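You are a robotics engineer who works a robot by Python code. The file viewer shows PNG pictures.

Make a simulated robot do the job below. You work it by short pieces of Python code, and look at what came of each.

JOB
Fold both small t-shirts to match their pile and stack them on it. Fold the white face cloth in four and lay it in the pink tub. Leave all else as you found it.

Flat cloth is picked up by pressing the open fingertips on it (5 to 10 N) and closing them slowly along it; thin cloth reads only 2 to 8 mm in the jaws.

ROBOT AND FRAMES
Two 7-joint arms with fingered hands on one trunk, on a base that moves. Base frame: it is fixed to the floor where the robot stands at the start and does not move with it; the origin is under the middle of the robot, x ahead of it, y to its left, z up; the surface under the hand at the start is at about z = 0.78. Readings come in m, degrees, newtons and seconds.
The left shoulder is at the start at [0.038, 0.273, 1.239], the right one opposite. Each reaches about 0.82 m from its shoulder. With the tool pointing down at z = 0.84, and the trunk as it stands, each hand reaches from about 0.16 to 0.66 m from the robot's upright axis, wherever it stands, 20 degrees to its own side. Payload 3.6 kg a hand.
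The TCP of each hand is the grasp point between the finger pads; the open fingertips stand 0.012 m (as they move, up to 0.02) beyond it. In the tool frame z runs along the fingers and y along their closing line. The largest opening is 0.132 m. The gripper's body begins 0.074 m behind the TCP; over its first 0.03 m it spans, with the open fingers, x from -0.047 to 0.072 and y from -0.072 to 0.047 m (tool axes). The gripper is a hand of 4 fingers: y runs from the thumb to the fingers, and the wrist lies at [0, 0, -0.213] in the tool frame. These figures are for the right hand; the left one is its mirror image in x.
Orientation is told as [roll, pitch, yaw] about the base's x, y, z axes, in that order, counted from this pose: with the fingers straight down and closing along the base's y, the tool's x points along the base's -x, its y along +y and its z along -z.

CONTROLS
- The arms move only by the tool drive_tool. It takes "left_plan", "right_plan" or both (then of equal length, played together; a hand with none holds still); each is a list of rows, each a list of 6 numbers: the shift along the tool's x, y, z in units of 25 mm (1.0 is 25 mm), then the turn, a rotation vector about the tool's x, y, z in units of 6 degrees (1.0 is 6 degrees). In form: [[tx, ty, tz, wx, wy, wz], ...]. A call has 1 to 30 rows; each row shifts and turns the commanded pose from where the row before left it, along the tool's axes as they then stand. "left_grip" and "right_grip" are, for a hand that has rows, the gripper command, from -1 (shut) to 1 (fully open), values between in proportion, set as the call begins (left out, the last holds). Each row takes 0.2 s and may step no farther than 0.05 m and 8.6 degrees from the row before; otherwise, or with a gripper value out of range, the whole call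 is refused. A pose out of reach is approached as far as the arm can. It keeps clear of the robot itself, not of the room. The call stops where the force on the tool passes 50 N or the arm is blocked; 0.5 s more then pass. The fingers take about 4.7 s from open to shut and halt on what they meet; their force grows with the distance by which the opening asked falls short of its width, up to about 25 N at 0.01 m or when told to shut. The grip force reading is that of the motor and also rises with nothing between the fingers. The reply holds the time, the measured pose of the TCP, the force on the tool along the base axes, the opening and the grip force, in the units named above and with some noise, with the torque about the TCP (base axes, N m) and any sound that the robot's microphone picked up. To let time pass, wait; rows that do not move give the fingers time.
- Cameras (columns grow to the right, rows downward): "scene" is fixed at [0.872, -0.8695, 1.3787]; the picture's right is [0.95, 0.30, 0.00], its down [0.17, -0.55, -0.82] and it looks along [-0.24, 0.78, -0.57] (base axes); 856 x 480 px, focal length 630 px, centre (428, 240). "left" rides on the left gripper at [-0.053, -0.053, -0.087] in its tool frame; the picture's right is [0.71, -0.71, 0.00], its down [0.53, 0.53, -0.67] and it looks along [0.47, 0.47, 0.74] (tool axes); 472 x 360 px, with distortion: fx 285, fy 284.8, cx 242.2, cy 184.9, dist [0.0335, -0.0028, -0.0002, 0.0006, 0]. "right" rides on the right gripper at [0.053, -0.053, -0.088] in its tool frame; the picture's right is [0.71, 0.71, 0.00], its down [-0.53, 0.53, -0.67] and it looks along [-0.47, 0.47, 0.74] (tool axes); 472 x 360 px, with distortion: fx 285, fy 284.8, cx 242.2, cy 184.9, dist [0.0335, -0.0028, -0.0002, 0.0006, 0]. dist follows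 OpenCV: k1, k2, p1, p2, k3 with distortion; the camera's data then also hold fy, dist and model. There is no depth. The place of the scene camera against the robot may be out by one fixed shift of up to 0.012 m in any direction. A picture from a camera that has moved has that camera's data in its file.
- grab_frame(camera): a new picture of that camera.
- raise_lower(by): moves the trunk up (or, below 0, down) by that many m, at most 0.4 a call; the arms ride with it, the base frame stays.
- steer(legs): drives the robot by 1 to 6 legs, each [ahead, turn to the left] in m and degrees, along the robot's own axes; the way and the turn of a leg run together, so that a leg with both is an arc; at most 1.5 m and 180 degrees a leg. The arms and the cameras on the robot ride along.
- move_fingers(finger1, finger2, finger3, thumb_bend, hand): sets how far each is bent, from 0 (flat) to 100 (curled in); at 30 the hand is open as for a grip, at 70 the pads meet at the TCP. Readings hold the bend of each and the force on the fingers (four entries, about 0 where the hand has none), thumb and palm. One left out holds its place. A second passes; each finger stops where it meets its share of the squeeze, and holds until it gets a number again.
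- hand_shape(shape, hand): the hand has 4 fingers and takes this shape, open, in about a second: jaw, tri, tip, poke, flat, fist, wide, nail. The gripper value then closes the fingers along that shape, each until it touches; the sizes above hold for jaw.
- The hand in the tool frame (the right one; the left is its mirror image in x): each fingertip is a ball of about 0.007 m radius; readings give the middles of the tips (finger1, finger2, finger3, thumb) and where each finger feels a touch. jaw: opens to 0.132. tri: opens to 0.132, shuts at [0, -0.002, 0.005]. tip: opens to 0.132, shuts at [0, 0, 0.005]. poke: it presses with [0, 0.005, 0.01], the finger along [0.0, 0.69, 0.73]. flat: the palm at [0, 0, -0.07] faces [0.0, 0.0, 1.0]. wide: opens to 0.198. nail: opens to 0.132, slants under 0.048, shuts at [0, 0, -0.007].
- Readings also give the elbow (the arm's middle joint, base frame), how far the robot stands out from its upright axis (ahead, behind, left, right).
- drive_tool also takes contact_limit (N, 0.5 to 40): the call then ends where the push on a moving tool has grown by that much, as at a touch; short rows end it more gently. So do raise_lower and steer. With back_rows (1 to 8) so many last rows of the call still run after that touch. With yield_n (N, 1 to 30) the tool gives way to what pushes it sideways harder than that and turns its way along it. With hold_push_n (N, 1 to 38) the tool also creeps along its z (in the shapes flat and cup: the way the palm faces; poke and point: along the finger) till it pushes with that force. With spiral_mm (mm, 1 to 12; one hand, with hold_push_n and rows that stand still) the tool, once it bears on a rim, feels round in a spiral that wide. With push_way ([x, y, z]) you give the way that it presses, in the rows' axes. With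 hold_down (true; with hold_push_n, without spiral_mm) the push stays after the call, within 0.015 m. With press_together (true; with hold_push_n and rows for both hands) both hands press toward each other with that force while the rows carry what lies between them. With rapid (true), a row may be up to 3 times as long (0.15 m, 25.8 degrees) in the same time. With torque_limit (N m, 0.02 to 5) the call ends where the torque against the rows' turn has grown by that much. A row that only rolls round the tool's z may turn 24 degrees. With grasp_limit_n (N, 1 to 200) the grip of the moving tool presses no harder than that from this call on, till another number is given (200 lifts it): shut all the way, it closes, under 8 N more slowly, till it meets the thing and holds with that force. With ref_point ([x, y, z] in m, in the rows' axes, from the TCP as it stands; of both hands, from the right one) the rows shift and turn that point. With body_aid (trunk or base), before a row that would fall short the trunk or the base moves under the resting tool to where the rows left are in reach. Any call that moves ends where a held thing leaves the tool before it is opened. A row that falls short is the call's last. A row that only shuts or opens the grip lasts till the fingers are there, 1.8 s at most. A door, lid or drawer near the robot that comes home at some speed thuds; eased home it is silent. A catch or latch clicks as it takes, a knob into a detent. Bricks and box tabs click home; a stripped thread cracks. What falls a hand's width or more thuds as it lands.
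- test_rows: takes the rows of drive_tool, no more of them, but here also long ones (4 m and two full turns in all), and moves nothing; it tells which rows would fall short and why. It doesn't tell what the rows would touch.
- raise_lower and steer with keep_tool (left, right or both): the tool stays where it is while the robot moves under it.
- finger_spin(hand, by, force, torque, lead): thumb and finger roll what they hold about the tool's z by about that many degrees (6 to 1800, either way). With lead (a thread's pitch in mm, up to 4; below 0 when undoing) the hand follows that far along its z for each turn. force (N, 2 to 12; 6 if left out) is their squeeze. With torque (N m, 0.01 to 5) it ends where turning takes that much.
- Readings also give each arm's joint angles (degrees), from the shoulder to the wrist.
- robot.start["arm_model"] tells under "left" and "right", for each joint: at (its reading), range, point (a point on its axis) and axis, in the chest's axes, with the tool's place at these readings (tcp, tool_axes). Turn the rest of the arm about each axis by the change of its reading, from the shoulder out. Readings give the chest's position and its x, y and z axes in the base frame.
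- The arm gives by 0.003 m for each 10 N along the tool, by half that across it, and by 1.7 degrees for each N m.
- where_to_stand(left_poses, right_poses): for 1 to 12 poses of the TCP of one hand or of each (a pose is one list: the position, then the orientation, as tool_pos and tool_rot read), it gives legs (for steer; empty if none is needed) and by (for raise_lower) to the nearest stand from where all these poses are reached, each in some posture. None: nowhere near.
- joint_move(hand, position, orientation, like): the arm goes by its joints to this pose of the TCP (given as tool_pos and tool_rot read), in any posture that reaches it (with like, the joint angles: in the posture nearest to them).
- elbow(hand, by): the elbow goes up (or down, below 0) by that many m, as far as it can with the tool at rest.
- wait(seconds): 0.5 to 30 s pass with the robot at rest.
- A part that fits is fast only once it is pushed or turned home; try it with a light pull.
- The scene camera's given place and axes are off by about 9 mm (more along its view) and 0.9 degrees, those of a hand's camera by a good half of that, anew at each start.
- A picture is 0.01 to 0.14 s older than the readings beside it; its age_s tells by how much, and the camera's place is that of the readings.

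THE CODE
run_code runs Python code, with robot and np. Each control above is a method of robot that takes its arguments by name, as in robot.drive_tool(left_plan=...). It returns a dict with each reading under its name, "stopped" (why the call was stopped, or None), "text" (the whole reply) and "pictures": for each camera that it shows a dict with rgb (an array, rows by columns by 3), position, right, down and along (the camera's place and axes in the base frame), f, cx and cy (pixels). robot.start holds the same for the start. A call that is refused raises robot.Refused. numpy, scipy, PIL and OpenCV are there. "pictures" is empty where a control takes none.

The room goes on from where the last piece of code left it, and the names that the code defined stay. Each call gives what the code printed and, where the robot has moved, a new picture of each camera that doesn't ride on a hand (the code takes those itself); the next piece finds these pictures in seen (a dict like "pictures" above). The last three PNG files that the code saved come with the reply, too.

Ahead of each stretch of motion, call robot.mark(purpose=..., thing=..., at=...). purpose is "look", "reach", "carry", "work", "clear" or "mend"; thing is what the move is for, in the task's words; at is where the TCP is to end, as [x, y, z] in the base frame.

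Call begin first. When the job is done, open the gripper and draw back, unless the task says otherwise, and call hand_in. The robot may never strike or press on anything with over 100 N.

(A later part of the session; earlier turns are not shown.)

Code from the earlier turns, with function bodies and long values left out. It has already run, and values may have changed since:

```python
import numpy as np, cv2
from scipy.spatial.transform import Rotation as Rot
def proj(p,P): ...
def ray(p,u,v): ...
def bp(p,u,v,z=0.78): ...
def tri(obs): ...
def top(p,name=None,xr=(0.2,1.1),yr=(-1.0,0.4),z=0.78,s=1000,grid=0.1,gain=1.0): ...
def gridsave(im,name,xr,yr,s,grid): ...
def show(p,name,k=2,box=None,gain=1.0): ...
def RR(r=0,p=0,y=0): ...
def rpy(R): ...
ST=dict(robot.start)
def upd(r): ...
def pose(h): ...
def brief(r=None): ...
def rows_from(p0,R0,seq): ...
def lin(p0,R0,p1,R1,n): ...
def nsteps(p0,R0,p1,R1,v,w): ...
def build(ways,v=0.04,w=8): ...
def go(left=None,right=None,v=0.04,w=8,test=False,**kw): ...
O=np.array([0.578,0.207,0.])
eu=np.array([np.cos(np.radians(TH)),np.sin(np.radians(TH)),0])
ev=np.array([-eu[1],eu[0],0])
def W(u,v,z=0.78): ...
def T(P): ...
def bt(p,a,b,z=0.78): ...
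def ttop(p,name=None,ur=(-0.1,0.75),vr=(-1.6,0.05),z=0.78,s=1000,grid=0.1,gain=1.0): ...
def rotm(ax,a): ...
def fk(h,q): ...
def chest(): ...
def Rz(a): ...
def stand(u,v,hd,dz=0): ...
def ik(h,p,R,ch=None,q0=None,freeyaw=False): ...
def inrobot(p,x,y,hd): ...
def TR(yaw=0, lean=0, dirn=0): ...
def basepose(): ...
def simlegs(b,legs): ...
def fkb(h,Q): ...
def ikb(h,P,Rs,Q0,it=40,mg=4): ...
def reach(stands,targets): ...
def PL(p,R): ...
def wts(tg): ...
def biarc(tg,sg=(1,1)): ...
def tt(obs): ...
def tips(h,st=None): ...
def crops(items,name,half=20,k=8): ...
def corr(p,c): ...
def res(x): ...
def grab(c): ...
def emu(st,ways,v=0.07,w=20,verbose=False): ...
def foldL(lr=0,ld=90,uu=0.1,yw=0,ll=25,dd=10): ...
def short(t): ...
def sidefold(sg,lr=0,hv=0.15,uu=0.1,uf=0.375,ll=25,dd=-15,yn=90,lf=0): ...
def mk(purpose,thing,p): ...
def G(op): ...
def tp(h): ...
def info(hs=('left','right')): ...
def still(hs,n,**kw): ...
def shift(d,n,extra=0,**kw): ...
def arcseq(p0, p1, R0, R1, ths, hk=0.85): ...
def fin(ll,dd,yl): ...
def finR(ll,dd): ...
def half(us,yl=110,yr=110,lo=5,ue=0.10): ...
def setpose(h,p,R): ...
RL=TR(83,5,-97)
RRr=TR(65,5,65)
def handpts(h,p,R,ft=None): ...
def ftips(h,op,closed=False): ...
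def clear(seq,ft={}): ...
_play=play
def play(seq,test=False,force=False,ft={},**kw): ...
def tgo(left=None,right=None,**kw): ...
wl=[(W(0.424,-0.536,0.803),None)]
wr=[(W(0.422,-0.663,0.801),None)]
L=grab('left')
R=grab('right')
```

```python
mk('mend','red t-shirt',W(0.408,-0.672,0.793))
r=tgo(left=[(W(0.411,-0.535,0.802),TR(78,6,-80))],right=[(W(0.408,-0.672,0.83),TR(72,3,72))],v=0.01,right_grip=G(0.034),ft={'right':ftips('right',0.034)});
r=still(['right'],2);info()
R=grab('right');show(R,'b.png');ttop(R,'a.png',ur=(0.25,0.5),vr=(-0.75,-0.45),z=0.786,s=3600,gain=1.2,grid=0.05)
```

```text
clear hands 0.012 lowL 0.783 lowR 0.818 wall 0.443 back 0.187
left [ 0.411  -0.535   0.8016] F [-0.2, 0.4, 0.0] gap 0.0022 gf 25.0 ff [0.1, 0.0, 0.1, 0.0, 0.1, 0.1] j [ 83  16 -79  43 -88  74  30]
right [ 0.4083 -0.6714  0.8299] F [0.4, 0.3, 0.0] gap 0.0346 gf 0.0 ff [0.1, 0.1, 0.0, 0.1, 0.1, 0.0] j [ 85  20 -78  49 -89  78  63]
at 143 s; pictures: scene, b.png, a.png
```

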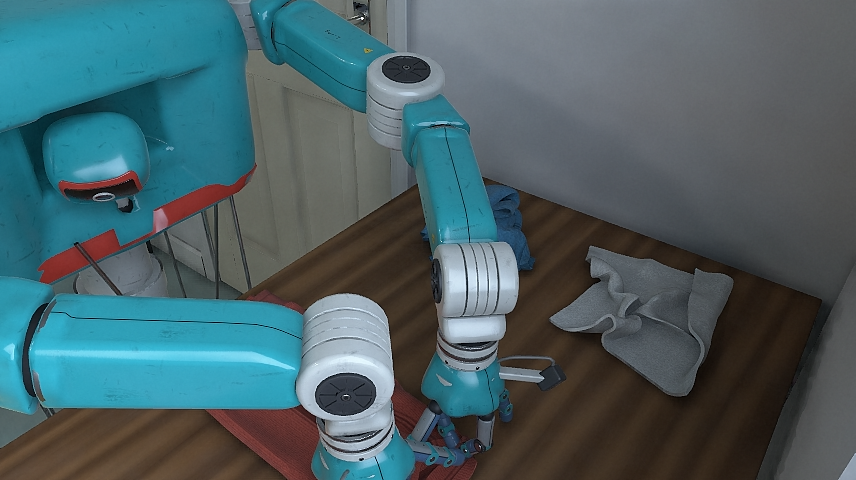

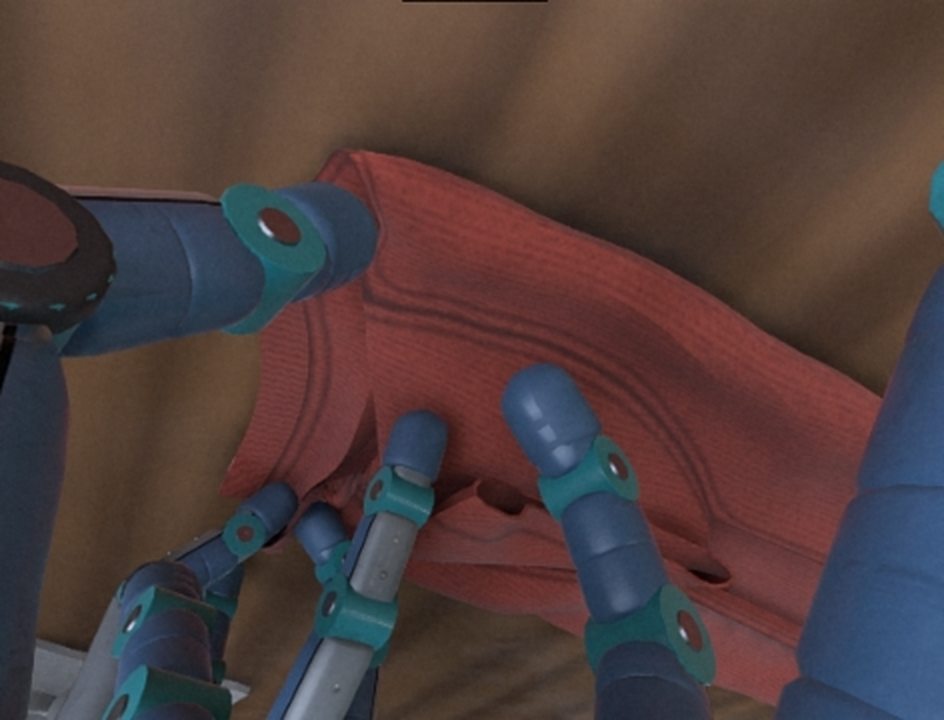

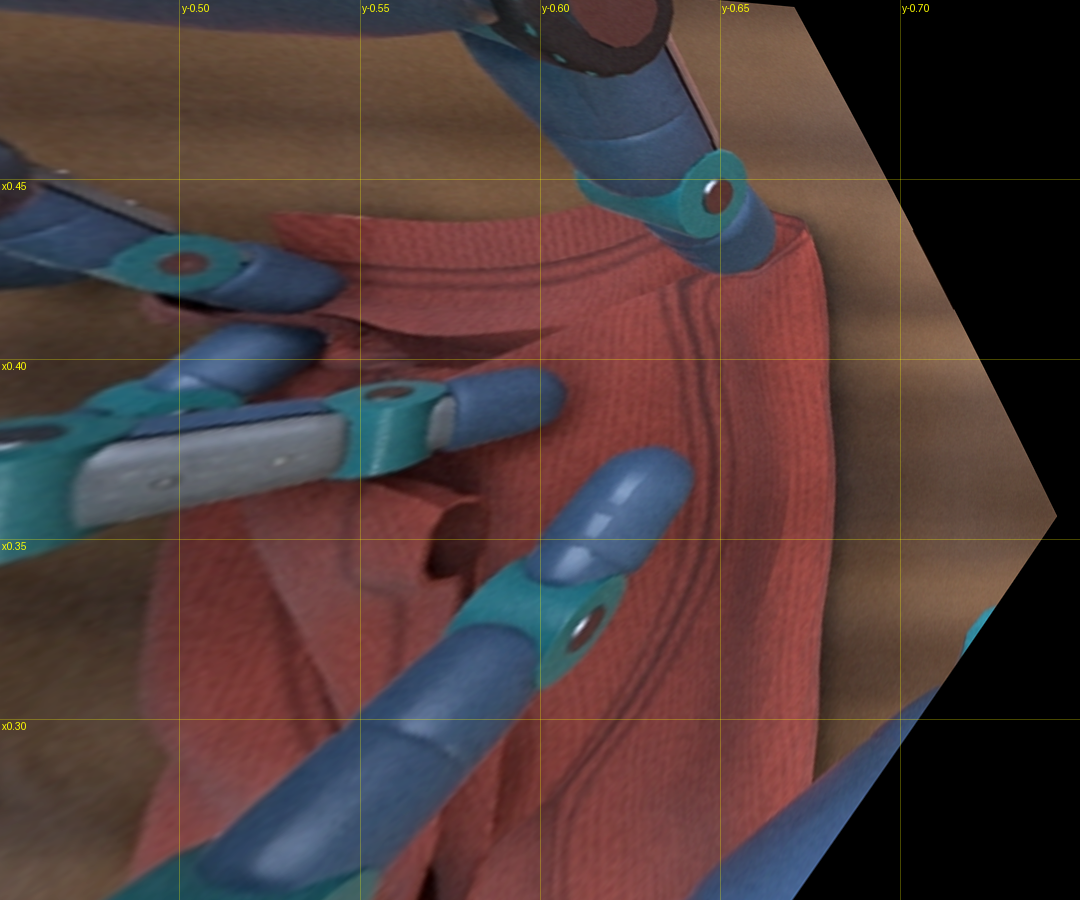

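```python
wl=[(W(0.411,-0.533,0.803),TR(72,6,-85))];wr=[(W(0.402,-0.660,0.801),TR(64,3,64))]
r=tgo(left=wl,right=wr,v=0.012);info()
r=still(['right'],7,hold_push_n=8);info()
R=grab('right');show(R,'a.png')
r=shift({'right':-0.008*eu},6,extra=3,hold_push_n=8,right_grip=-1);info()
R=grab('right');show(R,'b.png')
```

```text
clear hands 0.017 lowL 0.783 lowR 0.788 wall 0.443 back 0.182
left [ 0.4106 -0.5328  0.803 ] F [0.2, 0.0, -0.2] gap 0.0022 gf 24.9 ff [0.1, 0.0, 0.0, 0.0, 0.0, 0.0] j [ 83  15 -79  42 -88  75  23]
right [ 0.4016 -0.6607  0.8006] F [0.3, 0.0, 0.1] gap 0.0346 gf 0.0 ff [0.0, 0.0, 0.0, 0.0, 0.1, 0.1] j [ 83  17 -80  48 -91  76  72]
left [ 0.41   -0.5326  0.803 ] F [0.1, 0.2, -0.1] gap 0.0022 gf 25.1 ff [0.0, 0.1, 0.1, 0.1, 0.0, 0.0] j [ 83  15 -79  42 -88  75  23]
right [ 0.4026 -0.6597  0.7923] F [-1.2, -0.3, 8.4] gap 0.0352 gf 0.1 ff [0.0, 0.1, 0.0, 0.0, 0.1, 0.0] j [ 82  16 -80  46 -91  75  71]
left [ 0.4103 -0.5327  0.8031] F [0.2, 0.0, -0.2] gap 0.0022 gf 24.8 ff [0.1, 0.0, 0.1, 0.0, 0.1, 0.0] j [ 83  15 -79  42 -88  75  23]
right [ 0.3953 -0.6602  0.7914] F [0.9, 0.0, 5.0] gap 0.0058 gf 24.9 ff [0.0, 0.0, 0.0, 0.0, 0.0, 0.1] j [ 82  18 -81  50 -92  75  74]
at 151 s; pictures: scene, a.png, b.png
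```

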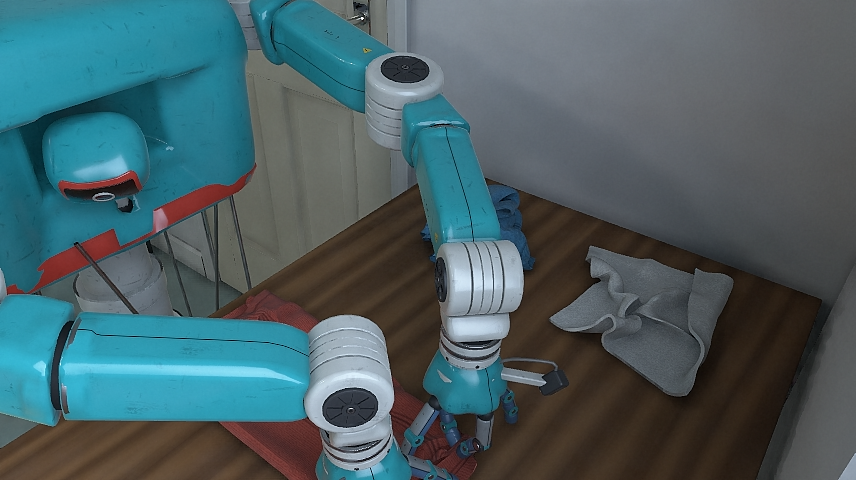

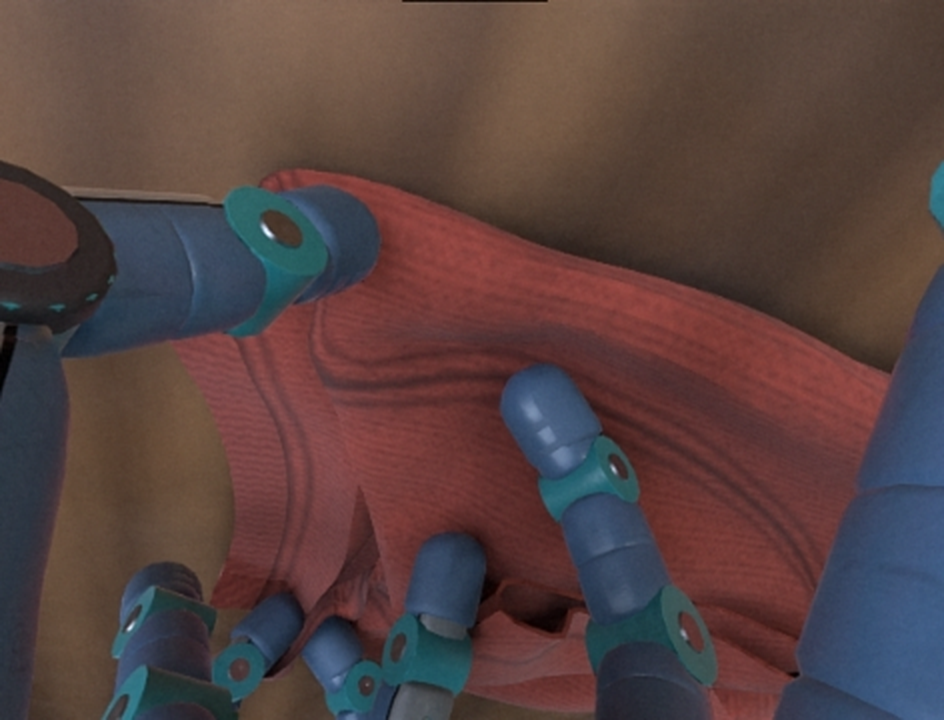

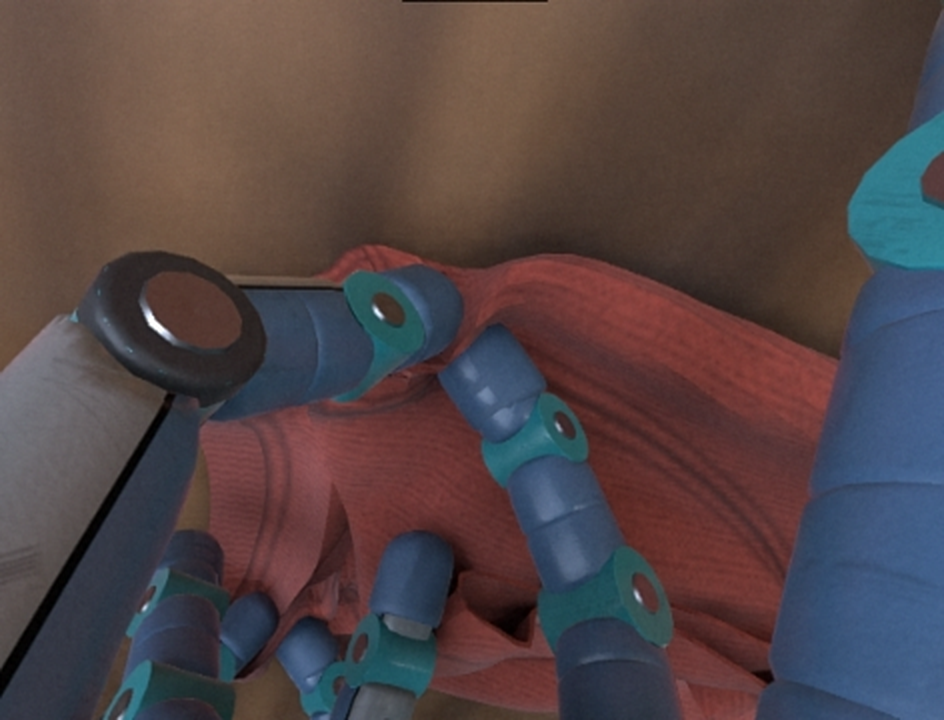

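```python
def LR(l): return TR(76,l,-np.degrees(np.arctan2(7,l))),TR(70,l,np.degrees(np.arctan2(7,l)))
a_l=[(W(0.40,-0.531,0.85),LR(10)[0]),(W(0.365,-0.528,0.905),LR(15)[0]),(W(0.32,-0.526,0.935),LR(20)[0])]
a_r=[(W(0.385,-0.658,0.842),LR(10)[1]),(W(0.355,-0.655,0.89),LR(15)[1]),(W(0.315,-0.653,0.918),LR(20)[1])]
b_l=[(W(0.09,-0.52,0.885),LR(33)[0]),(W(0.055,-0.518,0.83),LR(40)[0])]
b_r=[(W(0.10,-0.647,0.875),LR(33)[1]),(W(0.075,-0.645,0.828),LR(40)[1])]
t=go(left=a_l,right=a_r,test=True)
t=go(left=a_l+b_l,right=a_r+b_r,test=True)
for u in [-0.35,-0.38,-0.41]: print(u,short(emu((u,-0.594,0,-0.096),dict(left=[(W(u+0.5,-0.526,0.935),LR(20)[0])]+b_l,right=[(W(u+0.495,-0.653,0.918),LR(20)[1])]+b_r),v=0.04,w=10)))
```

```text
clear hands 0.003 lowL 0.793 lowR 0.788 wall 0.434 back 0.187
every row is in reach
left fingertips at the last pose, as now bent (base frame): [[0.739, -0.336, 0.928], [0.693, -0.397, 0.929], [0.653, -0.461, 0.933], [0.703, -0.404, 0.933]]
right fingertips at the last pose, as now bent (base frame): [[0.592, -0.579, 0.898], [0.641, -0.51, 0.911], [0.697, -0.448, 0.936], [0.649, -0.518, 0.913]]
clear hands 0.003 lowL 0.793 lowR 0.788 wall 0.426 back 0.187
left hand would fall short: row 12, 13, 14 (row 12: joint 4, 6 at its end (1 is at the shoulder); short by 0.04 m and 2.0 degrees; the last pose is in reach with the trunk moved by 0.1 m; with body_aid the robot looks for a place from which the rows are in reach)
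right hand would fall short: row 13, 14 (row 13: the arm would meet the robot's body; short by 0.027 m and 4.0 degrees; the last pose is in reach with the trunk moved by 0.1 m; with body_aid the robot looks for a place from which the rows are in reach)
left fingertips at the last pose, as now bent (base frame): [[0.493, -0.236, 0.83], [0.449, -0.298, 0.824], [0.41, -0.362, 0.823], [0.457, -0.304, 0.831]]
right fingertips at the last pose, as now bent (base frame): [[0.376, -0.489, 0.799], [0.42, -0.419, 0.82], [0.467, -0.355, 0.855], [0.427, -0.427, 0.826]]
-0.35 (9 rows) every row is in reach
-0.38 (9 rows) every row is in reach
-0.41 (9 rows) every row is in reach
at 151 s; pictures: scene
```

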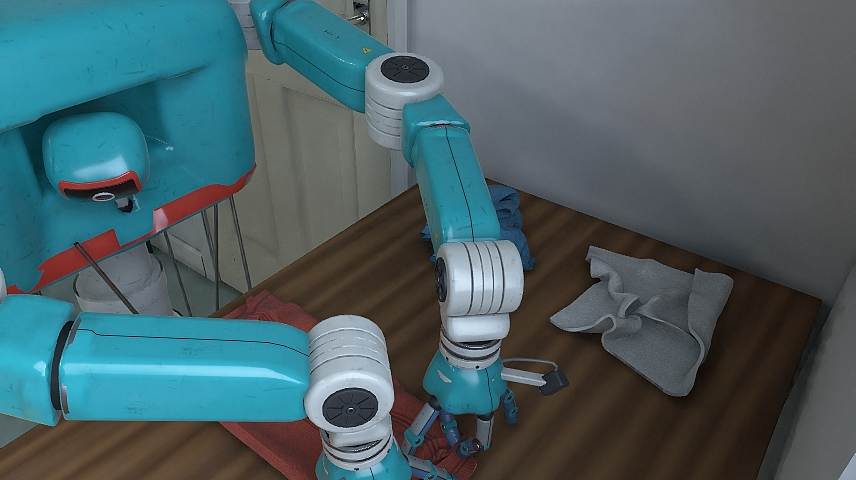

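```python
def LR(l): return TR(72,l,-np.degrees(np.arctan2(7,l))),TR(64,l,np.degrees(np.arctan2(7,l)))
a_l=[(W(0.40,-0.531,0.85),LR(10)[0]),(W(0.365,-0.528,0.905),LR(15)[0]),(W(0.32,-0.526,0.935),LR(20)[0])]
a_r=[(W(0.385,-0.658,0.842),LR(10)[1]),(W(0.353,-0.655,0.892),LR(15)[1]),(W(0.312,-0.653,0.92),LR(20)[1])]
mk('work','red t-shirt',W(0.055,-0.518,0.83))
r=tgo(left=a_l,right=a_r,v=0.022);info()
L=grab('left');R=grab('right');show(L,'a.png');show(R,'b.png')
```

```text
clear hands 0.013 lowL 0.790 lowR 0.785 wall 0.434 back 0.185
left [ 0.3201 -0.5256  0.9347] F [0.0, 0.3, 0.1] gap 0.0022 gf 24.7 ff [0.1, 0.0, 0.1, 0.1, 0.0, 0.1] j [  92   41  -79  103 -103   74   65]
right [ 0.3119 -0.6527  0.9173] F [-0.4, 1.6, -1.1] gap 0.0058 gf 24.8 ff [0.1, 0.1, 0.0, 0.0, 0.0, 0.1] j [  90   40  -79  104 -105   75  111]
at 155 s; pictures: scene, a.png, b.png
```

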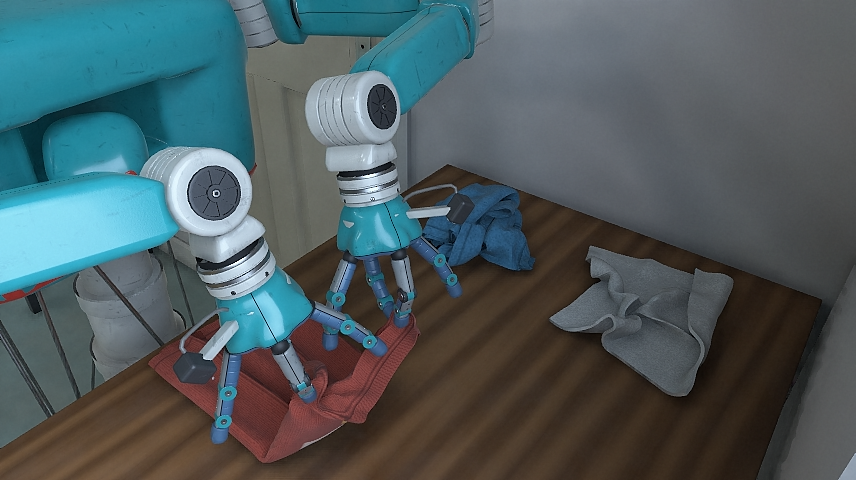

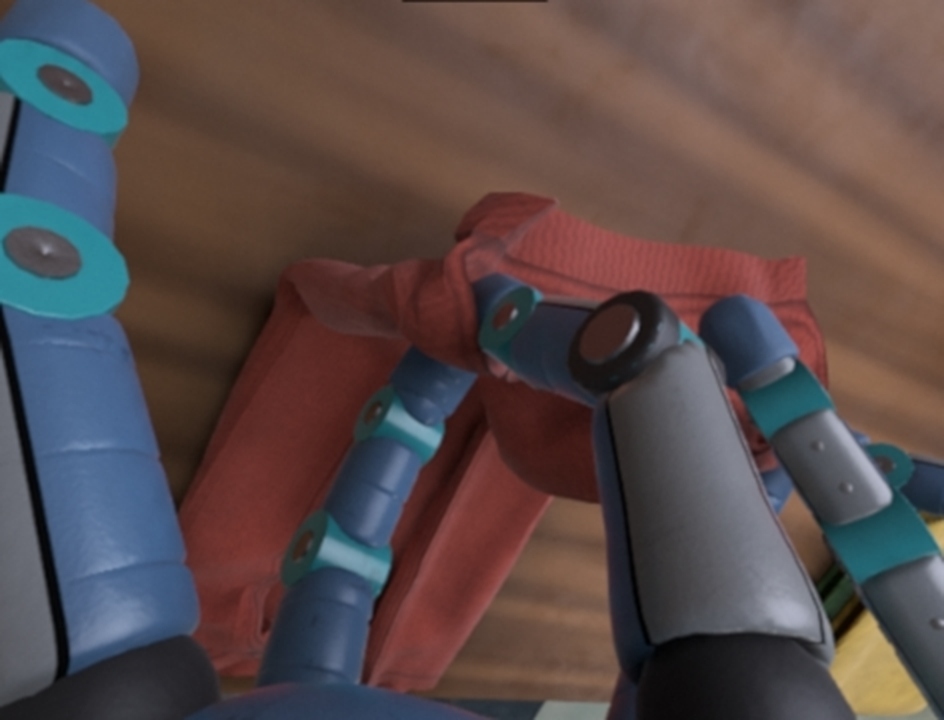

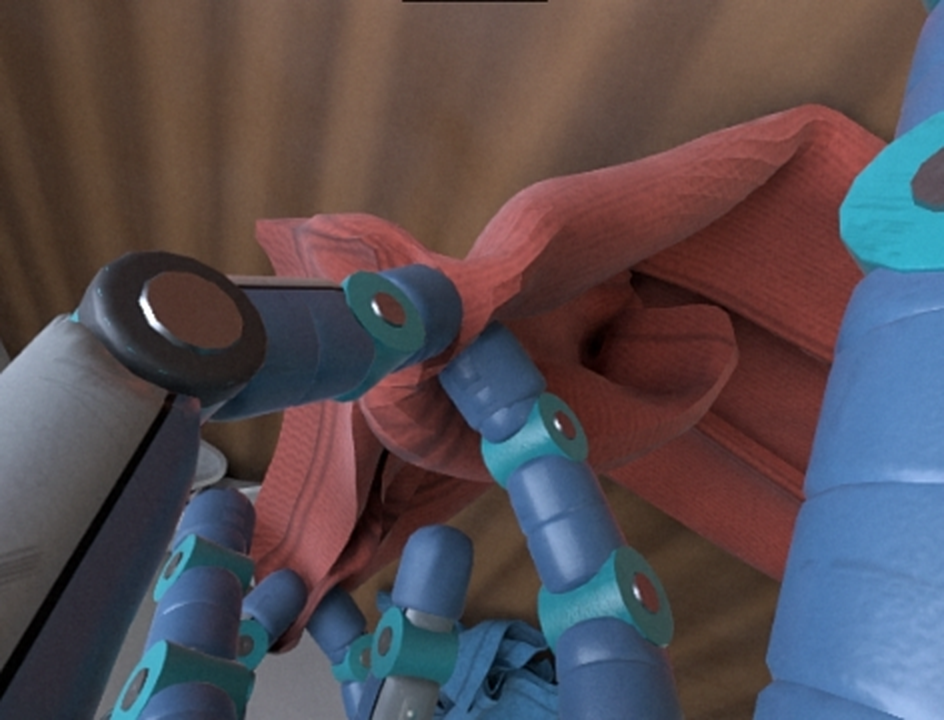

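```python
r=upd(robot.steer(legs=[[-0.165,0]]));print(r['stopped'],basepose());info()
R=grab('right');show(R,'a.png')
b_l=[(W(0.10,-0.521,0.895),LR(33)[0]),(W(0.068,-0.519,0.845),LR(42)[0])]
b_r=[(W(0.11,-0.648,0.885),LR(33)[1]),(W(0.085,-0.646,0.84),LR(42)[1])]
r=tgo(left=b_l,right=b_r,v=0.018,w=6);info()
L=grab('left');R=grab('right');show(R,'b.png')
S=grab('scene');ttop(S,'c.png',ur=(-0.05,0.4),vr=(-0.8,-0.35),z=0.792,s=2400,gain=1.4,grid=0.05)
```

```text
None [-0.34129939 -0.59530369  0.2       ]
left [ 0.1533 -0.5261  0.9348] F [-0.1, 0.4, 0.1] gap 0.0022 gf 24.8 ff [0.1, 0.0, 0.0, 0.0, 0.0, 0.1] j [  92   41  -79  103 -102   74   65]
right [ 0.1443 -0.653   0.9177] F [-0.6, 1.1, -0.9] gap 0.0058 gf 25.0 ff [0.1, 0.0, 0.0, 0.0, 0.0, 0.0] j [  90   40  -79  104 -105   75  111]
clear hands 0.017 lowL 0.827 lowR 0.800 wall 0.428 back 0.481
left [ 0.0681 -0.5189  0.8445] F [-0.1, 0.3, 0.1] gap 0.0026 gf 25.1 ff [0.1, 0.1, 0.0, 0.0, 0.0, 0.0] j [  82   36  -94  130 -150   86  101]
right [ 0.0857 -0.6462  0.8399] F [-1.6, 2.0, -1.9] gap 0.0058 gf 24.8 ff [0.0, 0.0, 0.0, 0.0, 0.0, 0.1] j [  82   33  -93  123 -149   85  143]
at 163 s; pictures: scene, a.png, b.png, c.png
```

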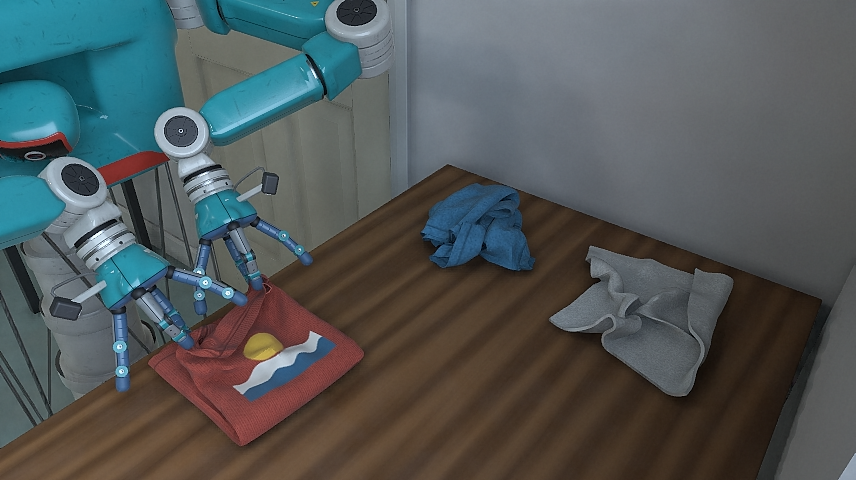

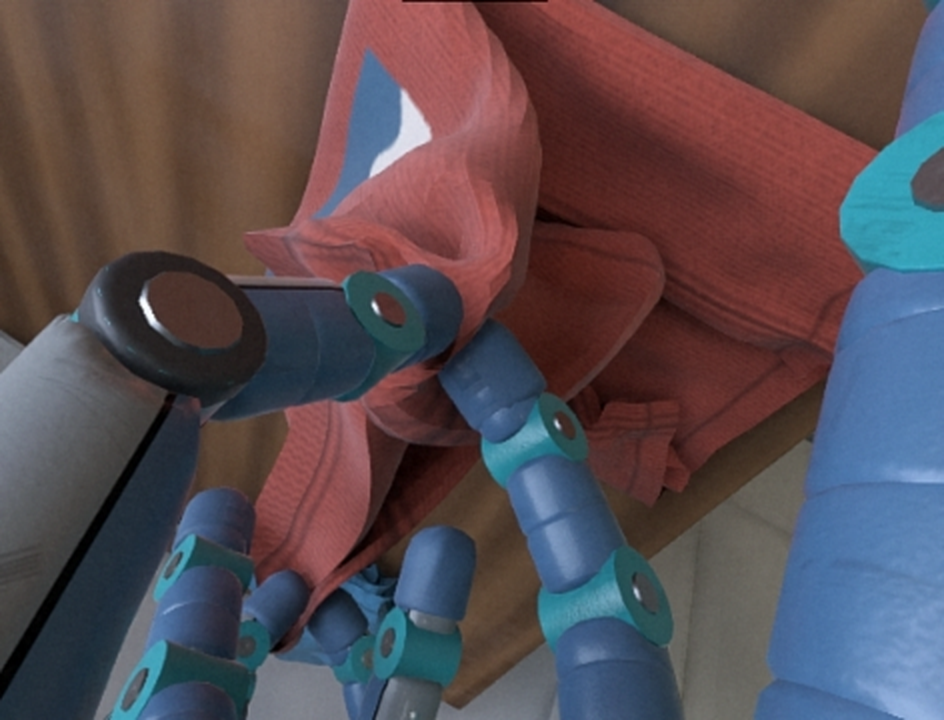

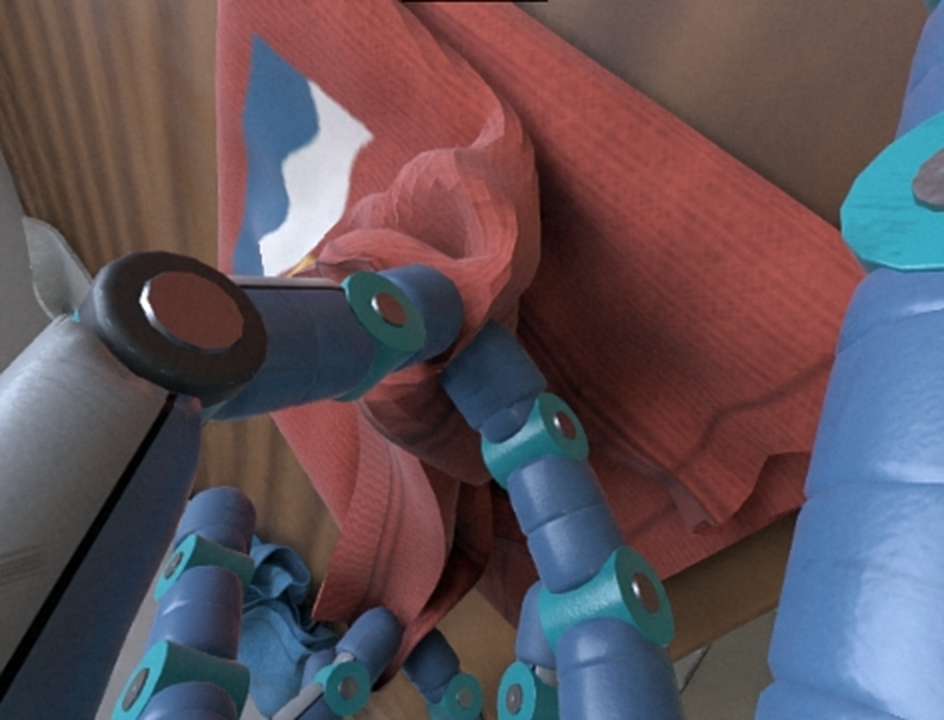

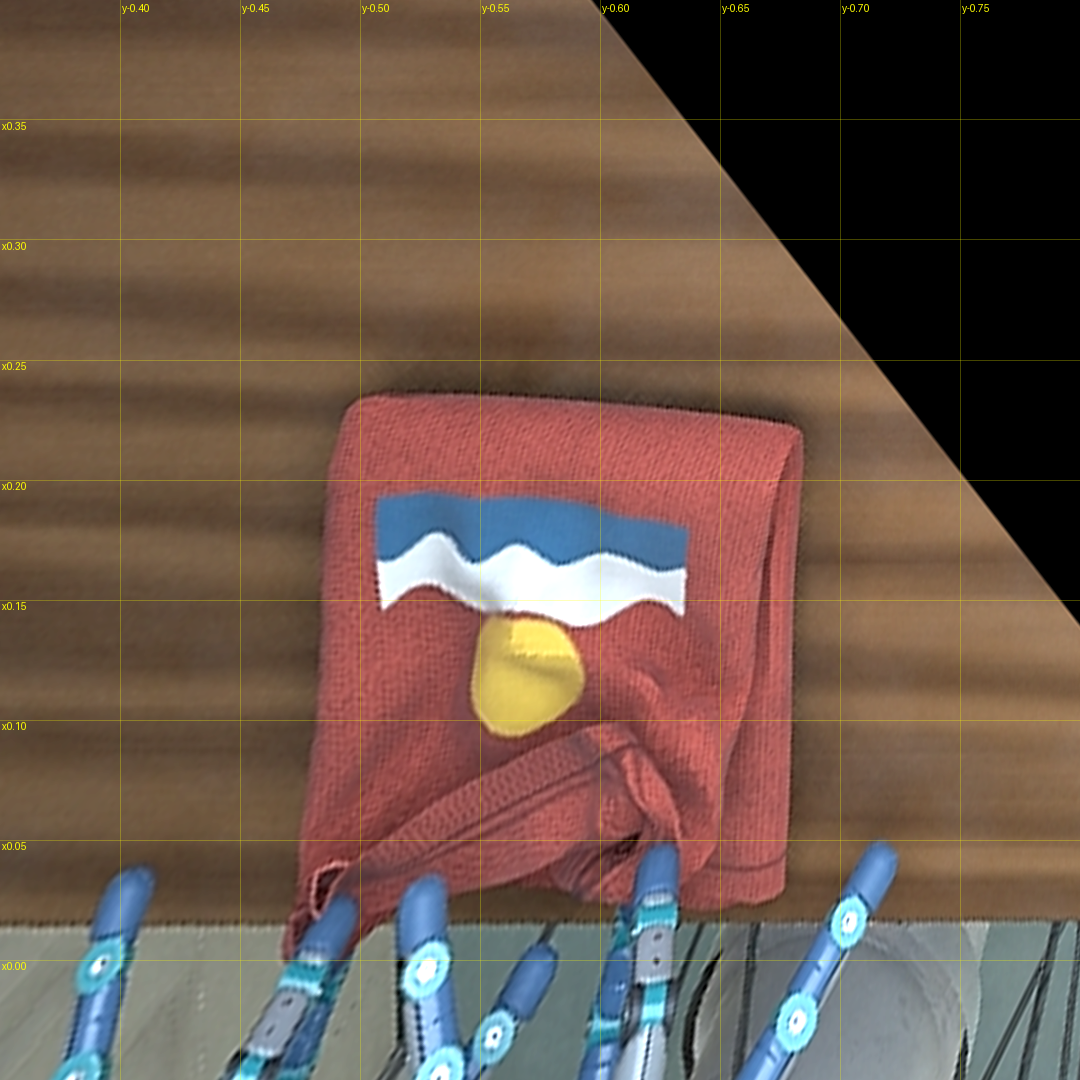

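```python
r=tgo(left=[(W(0.060,-0.517,0.828),TR(74,48,-8))],right=[(W(0.080,-0.649,0.83),TR(68,48,8))],v=0.01,w=4);info()
mk('clear','red t-shirt',W(0.03,-0.48,0.9))
r=still(['left','right'],4,left_grip=G(0.024),right_grip=G(0.026));info()
r=tgo(left=[(W(0.04,-0.512,0.85),None),(W(0.04,-0.47,0.92),TR(74,35,-10))],right=[(W(0.06,-0.654,0.852),None),(W(0.05,-0.71,0.92),TR(68,35,10))],v=[0.012,0.03]);info()
L=grab('left');R=grab('right');show(R,'b.png');show(L,'a.png')
S=grab('scene');ttop(S,'c.png',ur=(-0.05,0.4),vr=(-0.8,-0.35),z=0.795,s=2400,gain=1.4,grid=0.05)
```

```text
clear hands 0.023 lowL 0.806 lowR 0.791 wall 0.427 back 0.574
left [ 0.0601 -0.5174  0.8284] F [0.3, 0.0, -0.3] gap 0.0026 gf 25.2 ff [0.0, 0.1, 0.0, 0.0, 0.0, 0.1] j [  78   33  -98  130 -161   93  106]
right [ 0.0798 -0.6487  0.83  ] F [-1.5, 2.4, -2.0] gap 0.0058 gf 24.8 ff [0.0, 0.1, 0.1, 0.0, 0.0, 0.0] j [  81   30  -98  124 -158   90  144]
left [ 0.06   -0.5172  0.8283] F [0.3, 0.0, -0.2] gap 0.0246 gf 0.1 ff [0.1, 0.0, 0.0, 0.1, 0.1, 0.1] j [  78   33  -98  130 -161   93  106]
right [ 0.0799 -0.6486  0.83  ] F [-1.6, 2.3, -2.1] gap 0.0259 gf 0.1 ff [0.1, 0.0, 0.0, 0.0, 0.1, 0.0] j [  81   30  -98  124 -157   90  144]
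clear hands 0.006 lowL 0.805 lowR 0.796 wall 0.372 back 0.588
left [ 0.04   -0.47    0.9199] F [-0.4, 0.1, -0.2] gap 0.0246 gf 0.0 ff [0.0, 0.0, 0.0, 0.1, 0.0, 0.0] j [  87   51  -83  142 -130   86   97]
right [ 0.0495 -0.7104  0.9196] F [-1.1, 1.8, -2.0] gap 0.0259 gf 0.0 ff [0.0, 0.1, 0.0, 0.1, 0.2, 0.0] j [  89   50  -85  139 -130   84  135]
at 168 s; pictures: scene, b.png, a.png, c.png
```

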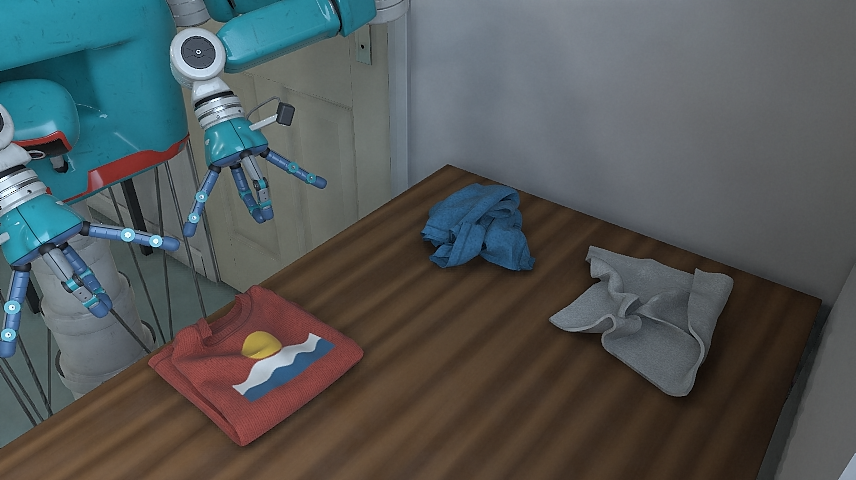

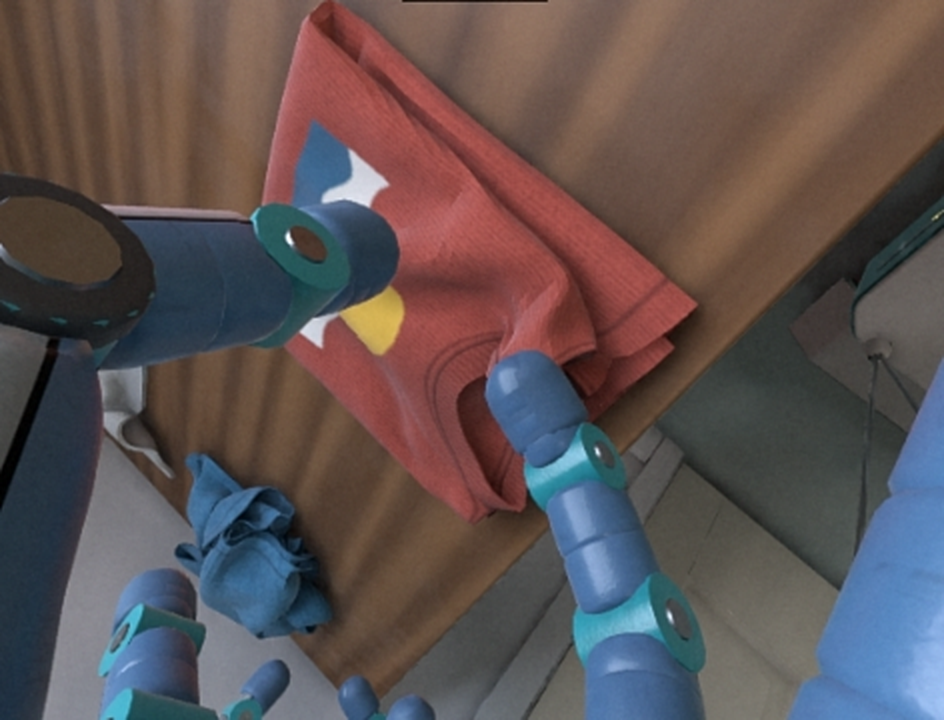

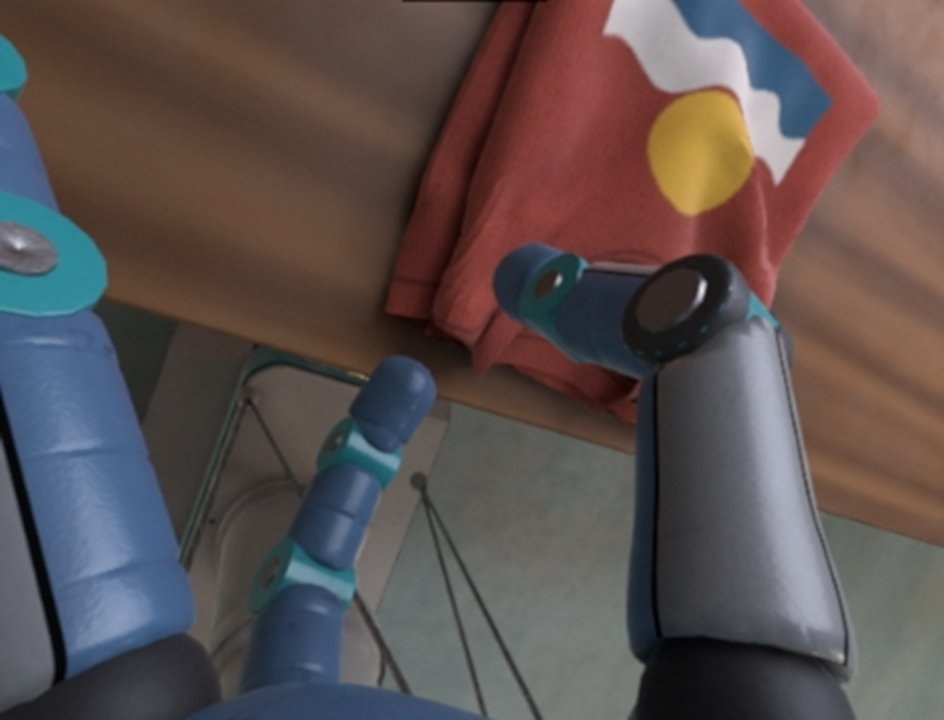

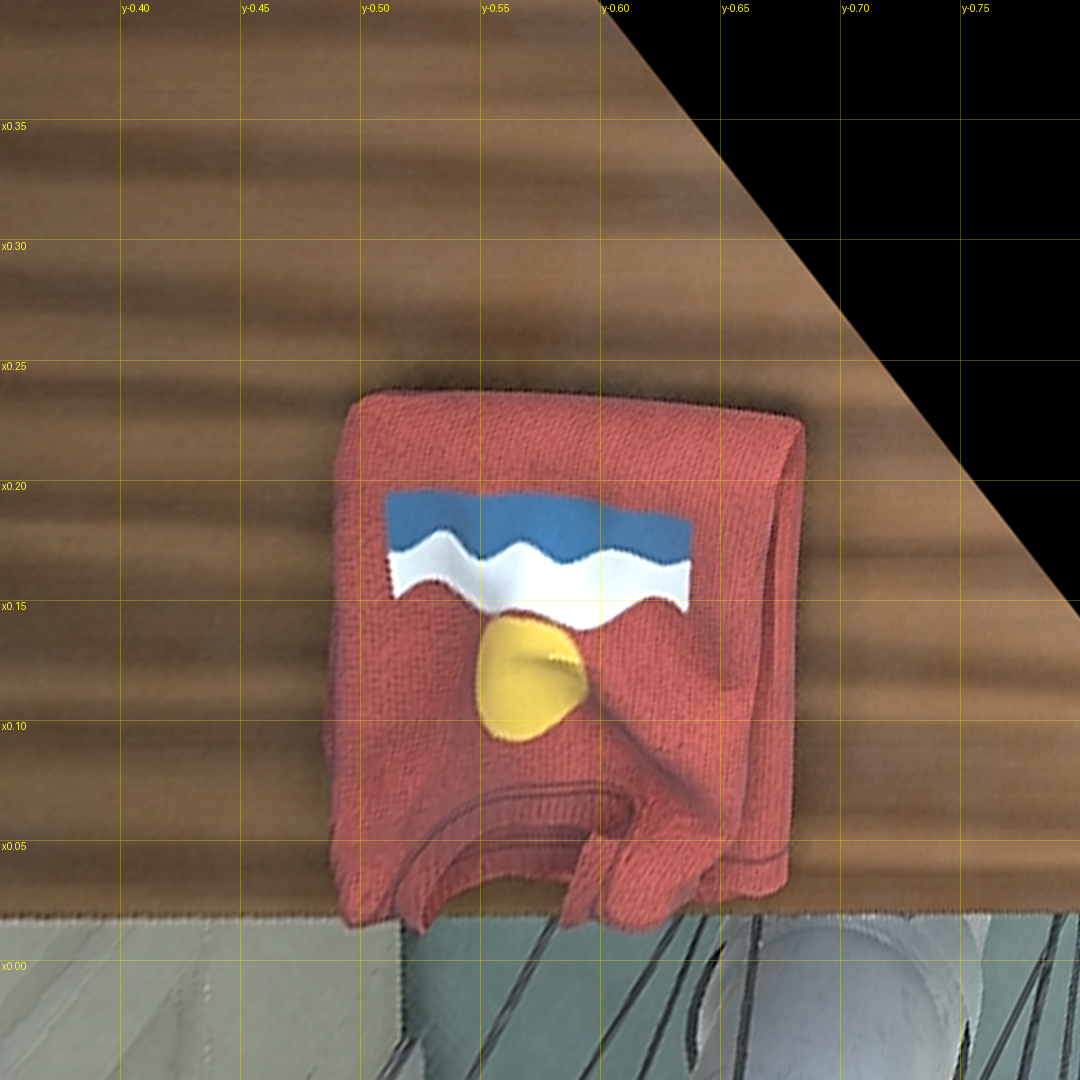

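```python
def stereo(p1,p2,ur,vr,zs,s=1000,win=9):
    best=None
    sc=[]
    for z in zs:
        a=ttop(p1,None,ur,vr,z,s).astype(np.float32);b=ttop(p2,None,ur,vr,z,s).astype(np.float32)
        fa=a/(a.sum(2,keepdims=True)+10);fb=b/(b.sum(2,keepdims=True)+10)
        fa=fa-cv2.GaussianBlur(fa,(0,0),6);fb=fb-cv2.GaussianBlur(fb,(0,0),6)
        sc.append(cv2.GaussianBlur(np.abs(fa-fb).sum(2),(0,0),win))
    return np.array(zs)[np.argmin(sc,0)]
print('sun',tt([(S,262,346),(L,350,76)]))
print('wave L',tt([(S,310,332),(L,303,17)]),'wave R',tt([(S,233,387),(L,389,92)]))
print('fold cornerR',tt([(S,243,444),(L,439,54)]))
print('collar tip L',tt([(S,240,292),(L,241,186)]))
show(S,'a.png',k=5,box=(130,260,390,460),gain=1.5)
```

```text
sun (array([ 0.148, -0.581,  0.819]), [[np.float64(3.5), np.float64(0.1)], [np.float64(1.8), np.float64(4.7)]])
wave L (array([ 0.168, -0.523,  0.813]), [[np.float64(2.5), np.float64(-0.4)], [np.float64(1.5), np.float64(4.3)]]) wave R (array([ 0.162, -0.64 ,  0.807]), [[np.float64(3.5), np.float64(0.3)], [np.float64(1.5), np.float64(3.8)]])
fold cornerR (array([ 0.227, -0.683,  0.8  ]), [[np.float64(0.4), np.float64(0.0)], [np.float64(0.1), np.float64(0.4)]])
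collar tip L (array([ 0.029, -0.527,  0.81 ]), [[np.float64(0.6), np.float64(0.1)], [np.float64(0.4), np.float64(0.8)]])
at 168 s; pictures: a.png
```

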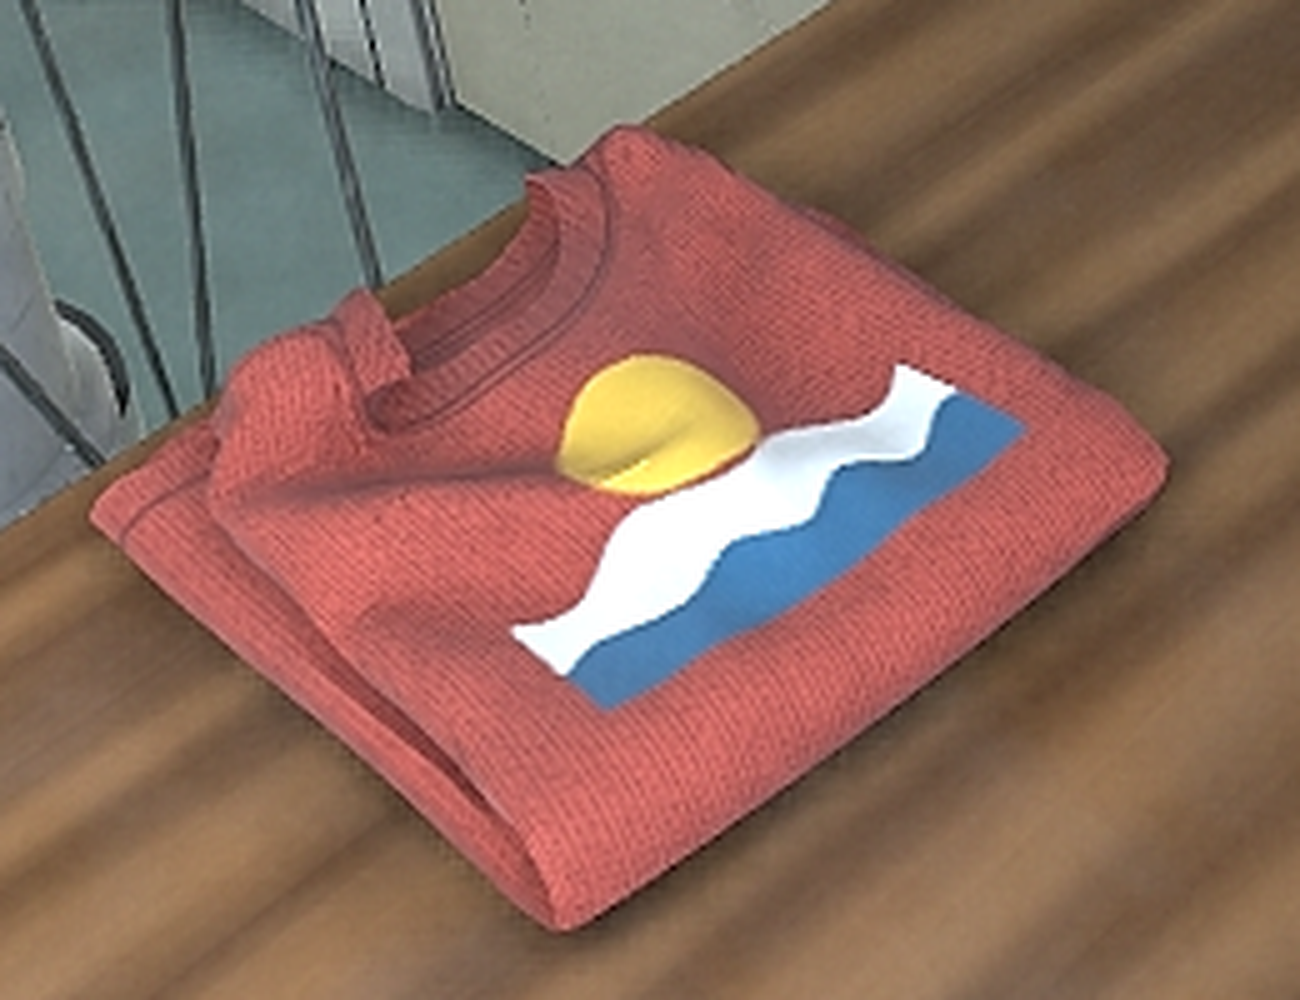

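```python
mk('reach','red t-shirt',W(0.135,-0.585,0.81))
r=upd(robot.hand_shape(shape='jaw',hand='right'))
r=tgo(left=[(W(0.10,-0.36,0.93),TR(80,10,-10)),(W(0.12,-0.35,0.93),TR(85,5,0))],right=[(W(0.135,-0.60,0.87),TR(45,3,10)),(W(0.137,-0.585,0.825),TR(43))],v=[0.03,0.02]);info()
r=still(['right'],9,hold_push_n=8);info(['right'])
R=grab('right');show(R,'b.png')
```

```text
clear hands 0.082 lowL 0.898 lowR 0.811 wall 0.250 back 0.485
left [ 0.1196 -0.3498  0.9298] F [0.0, 0.2, -0.2] gap 0.0246 gf 0.1 ff [0.1, 0.1, 0.1, 0.0, 0.0, 0.0] j [ 88  65 -80 109 -87  80  57]
right [ 0.1371 -0.5859  0.8253] F [0.1, 0.2, 0.0] gap 0.1318 gf 0.1 ff [0.0, 0.1, 0.0, 0.1, 0.1, 0.0] j [ 86  16 -80  70 -94  81 118]
right [ 0.1375 -0.5861  0.7988] F [0.7, 0.5, 3.5] gap 0.1318 gf 0.1 ff [0.0, 0.1, 0.0, 0.0, 0.1, 0.0] j [ 84  15 -82  68 -96  79 117]
at 173 s; pictures: scene, b.png
```

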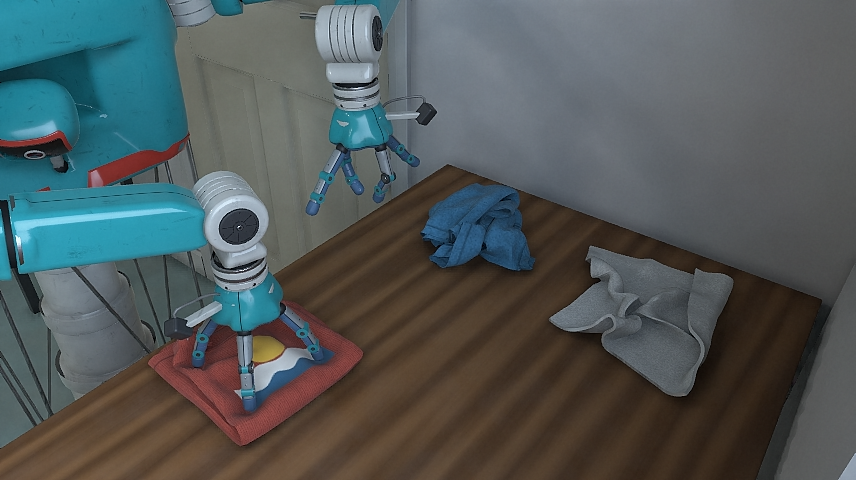

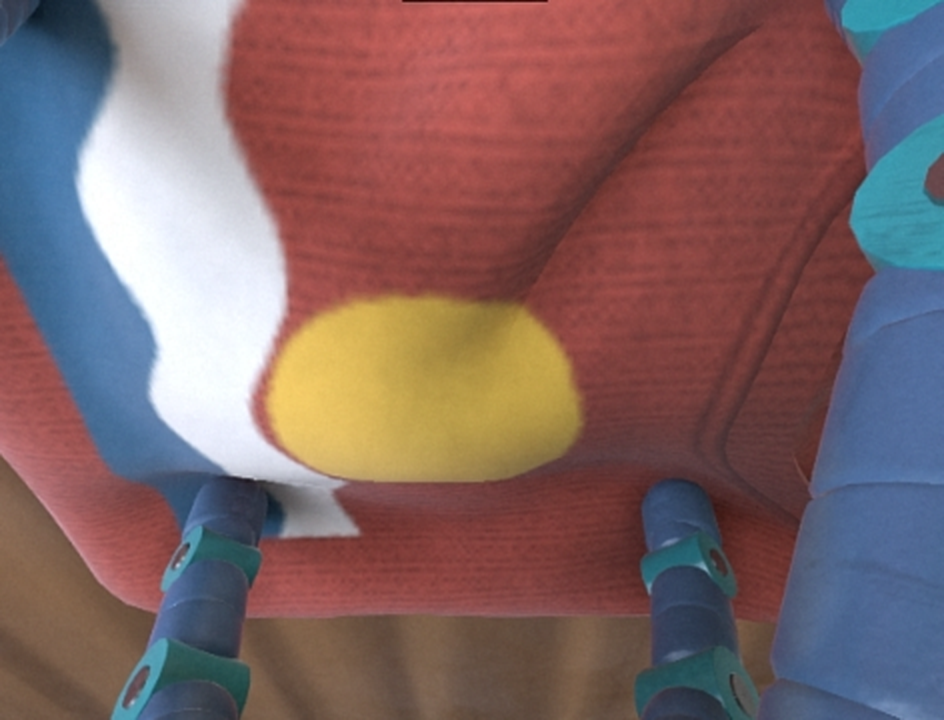

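```python
mk('work','red t-shirt',W(0.17,-0.6,0.797))
r=still(['right'],3,hold_push_n=8);info(['right'])
p,R_=pose('right')
r=go(right=[(p+0.02*eu,Rz(45)@R_)],w=6,hold_push_n=8);info(['right'])
S=grab('scene');show(S,'a.png',k=4,box=(110,240,420,480),gain=1.5)
```

```text
right [ 0.1373 -0.586   0.7973] F [0.7, -0.4, 7.1] gap 0.1318 gf 0.1 ff [0.0, 0.0, 0.0, 0.0, 0.0, 0.0] j [ 84  15 -82  68 -96  78 117]
right [ 0.1576 -0.5862  0.7967] F [0.2, 1.0, 8.0] gap 0.1318 gf 0.1 ff [0.1, 0.0, 0.0, 0.0, 0.0, 0.0] j [ 84  12 -82  60 -94  78  67]
at 176 s; pictures: scene, a.png
```

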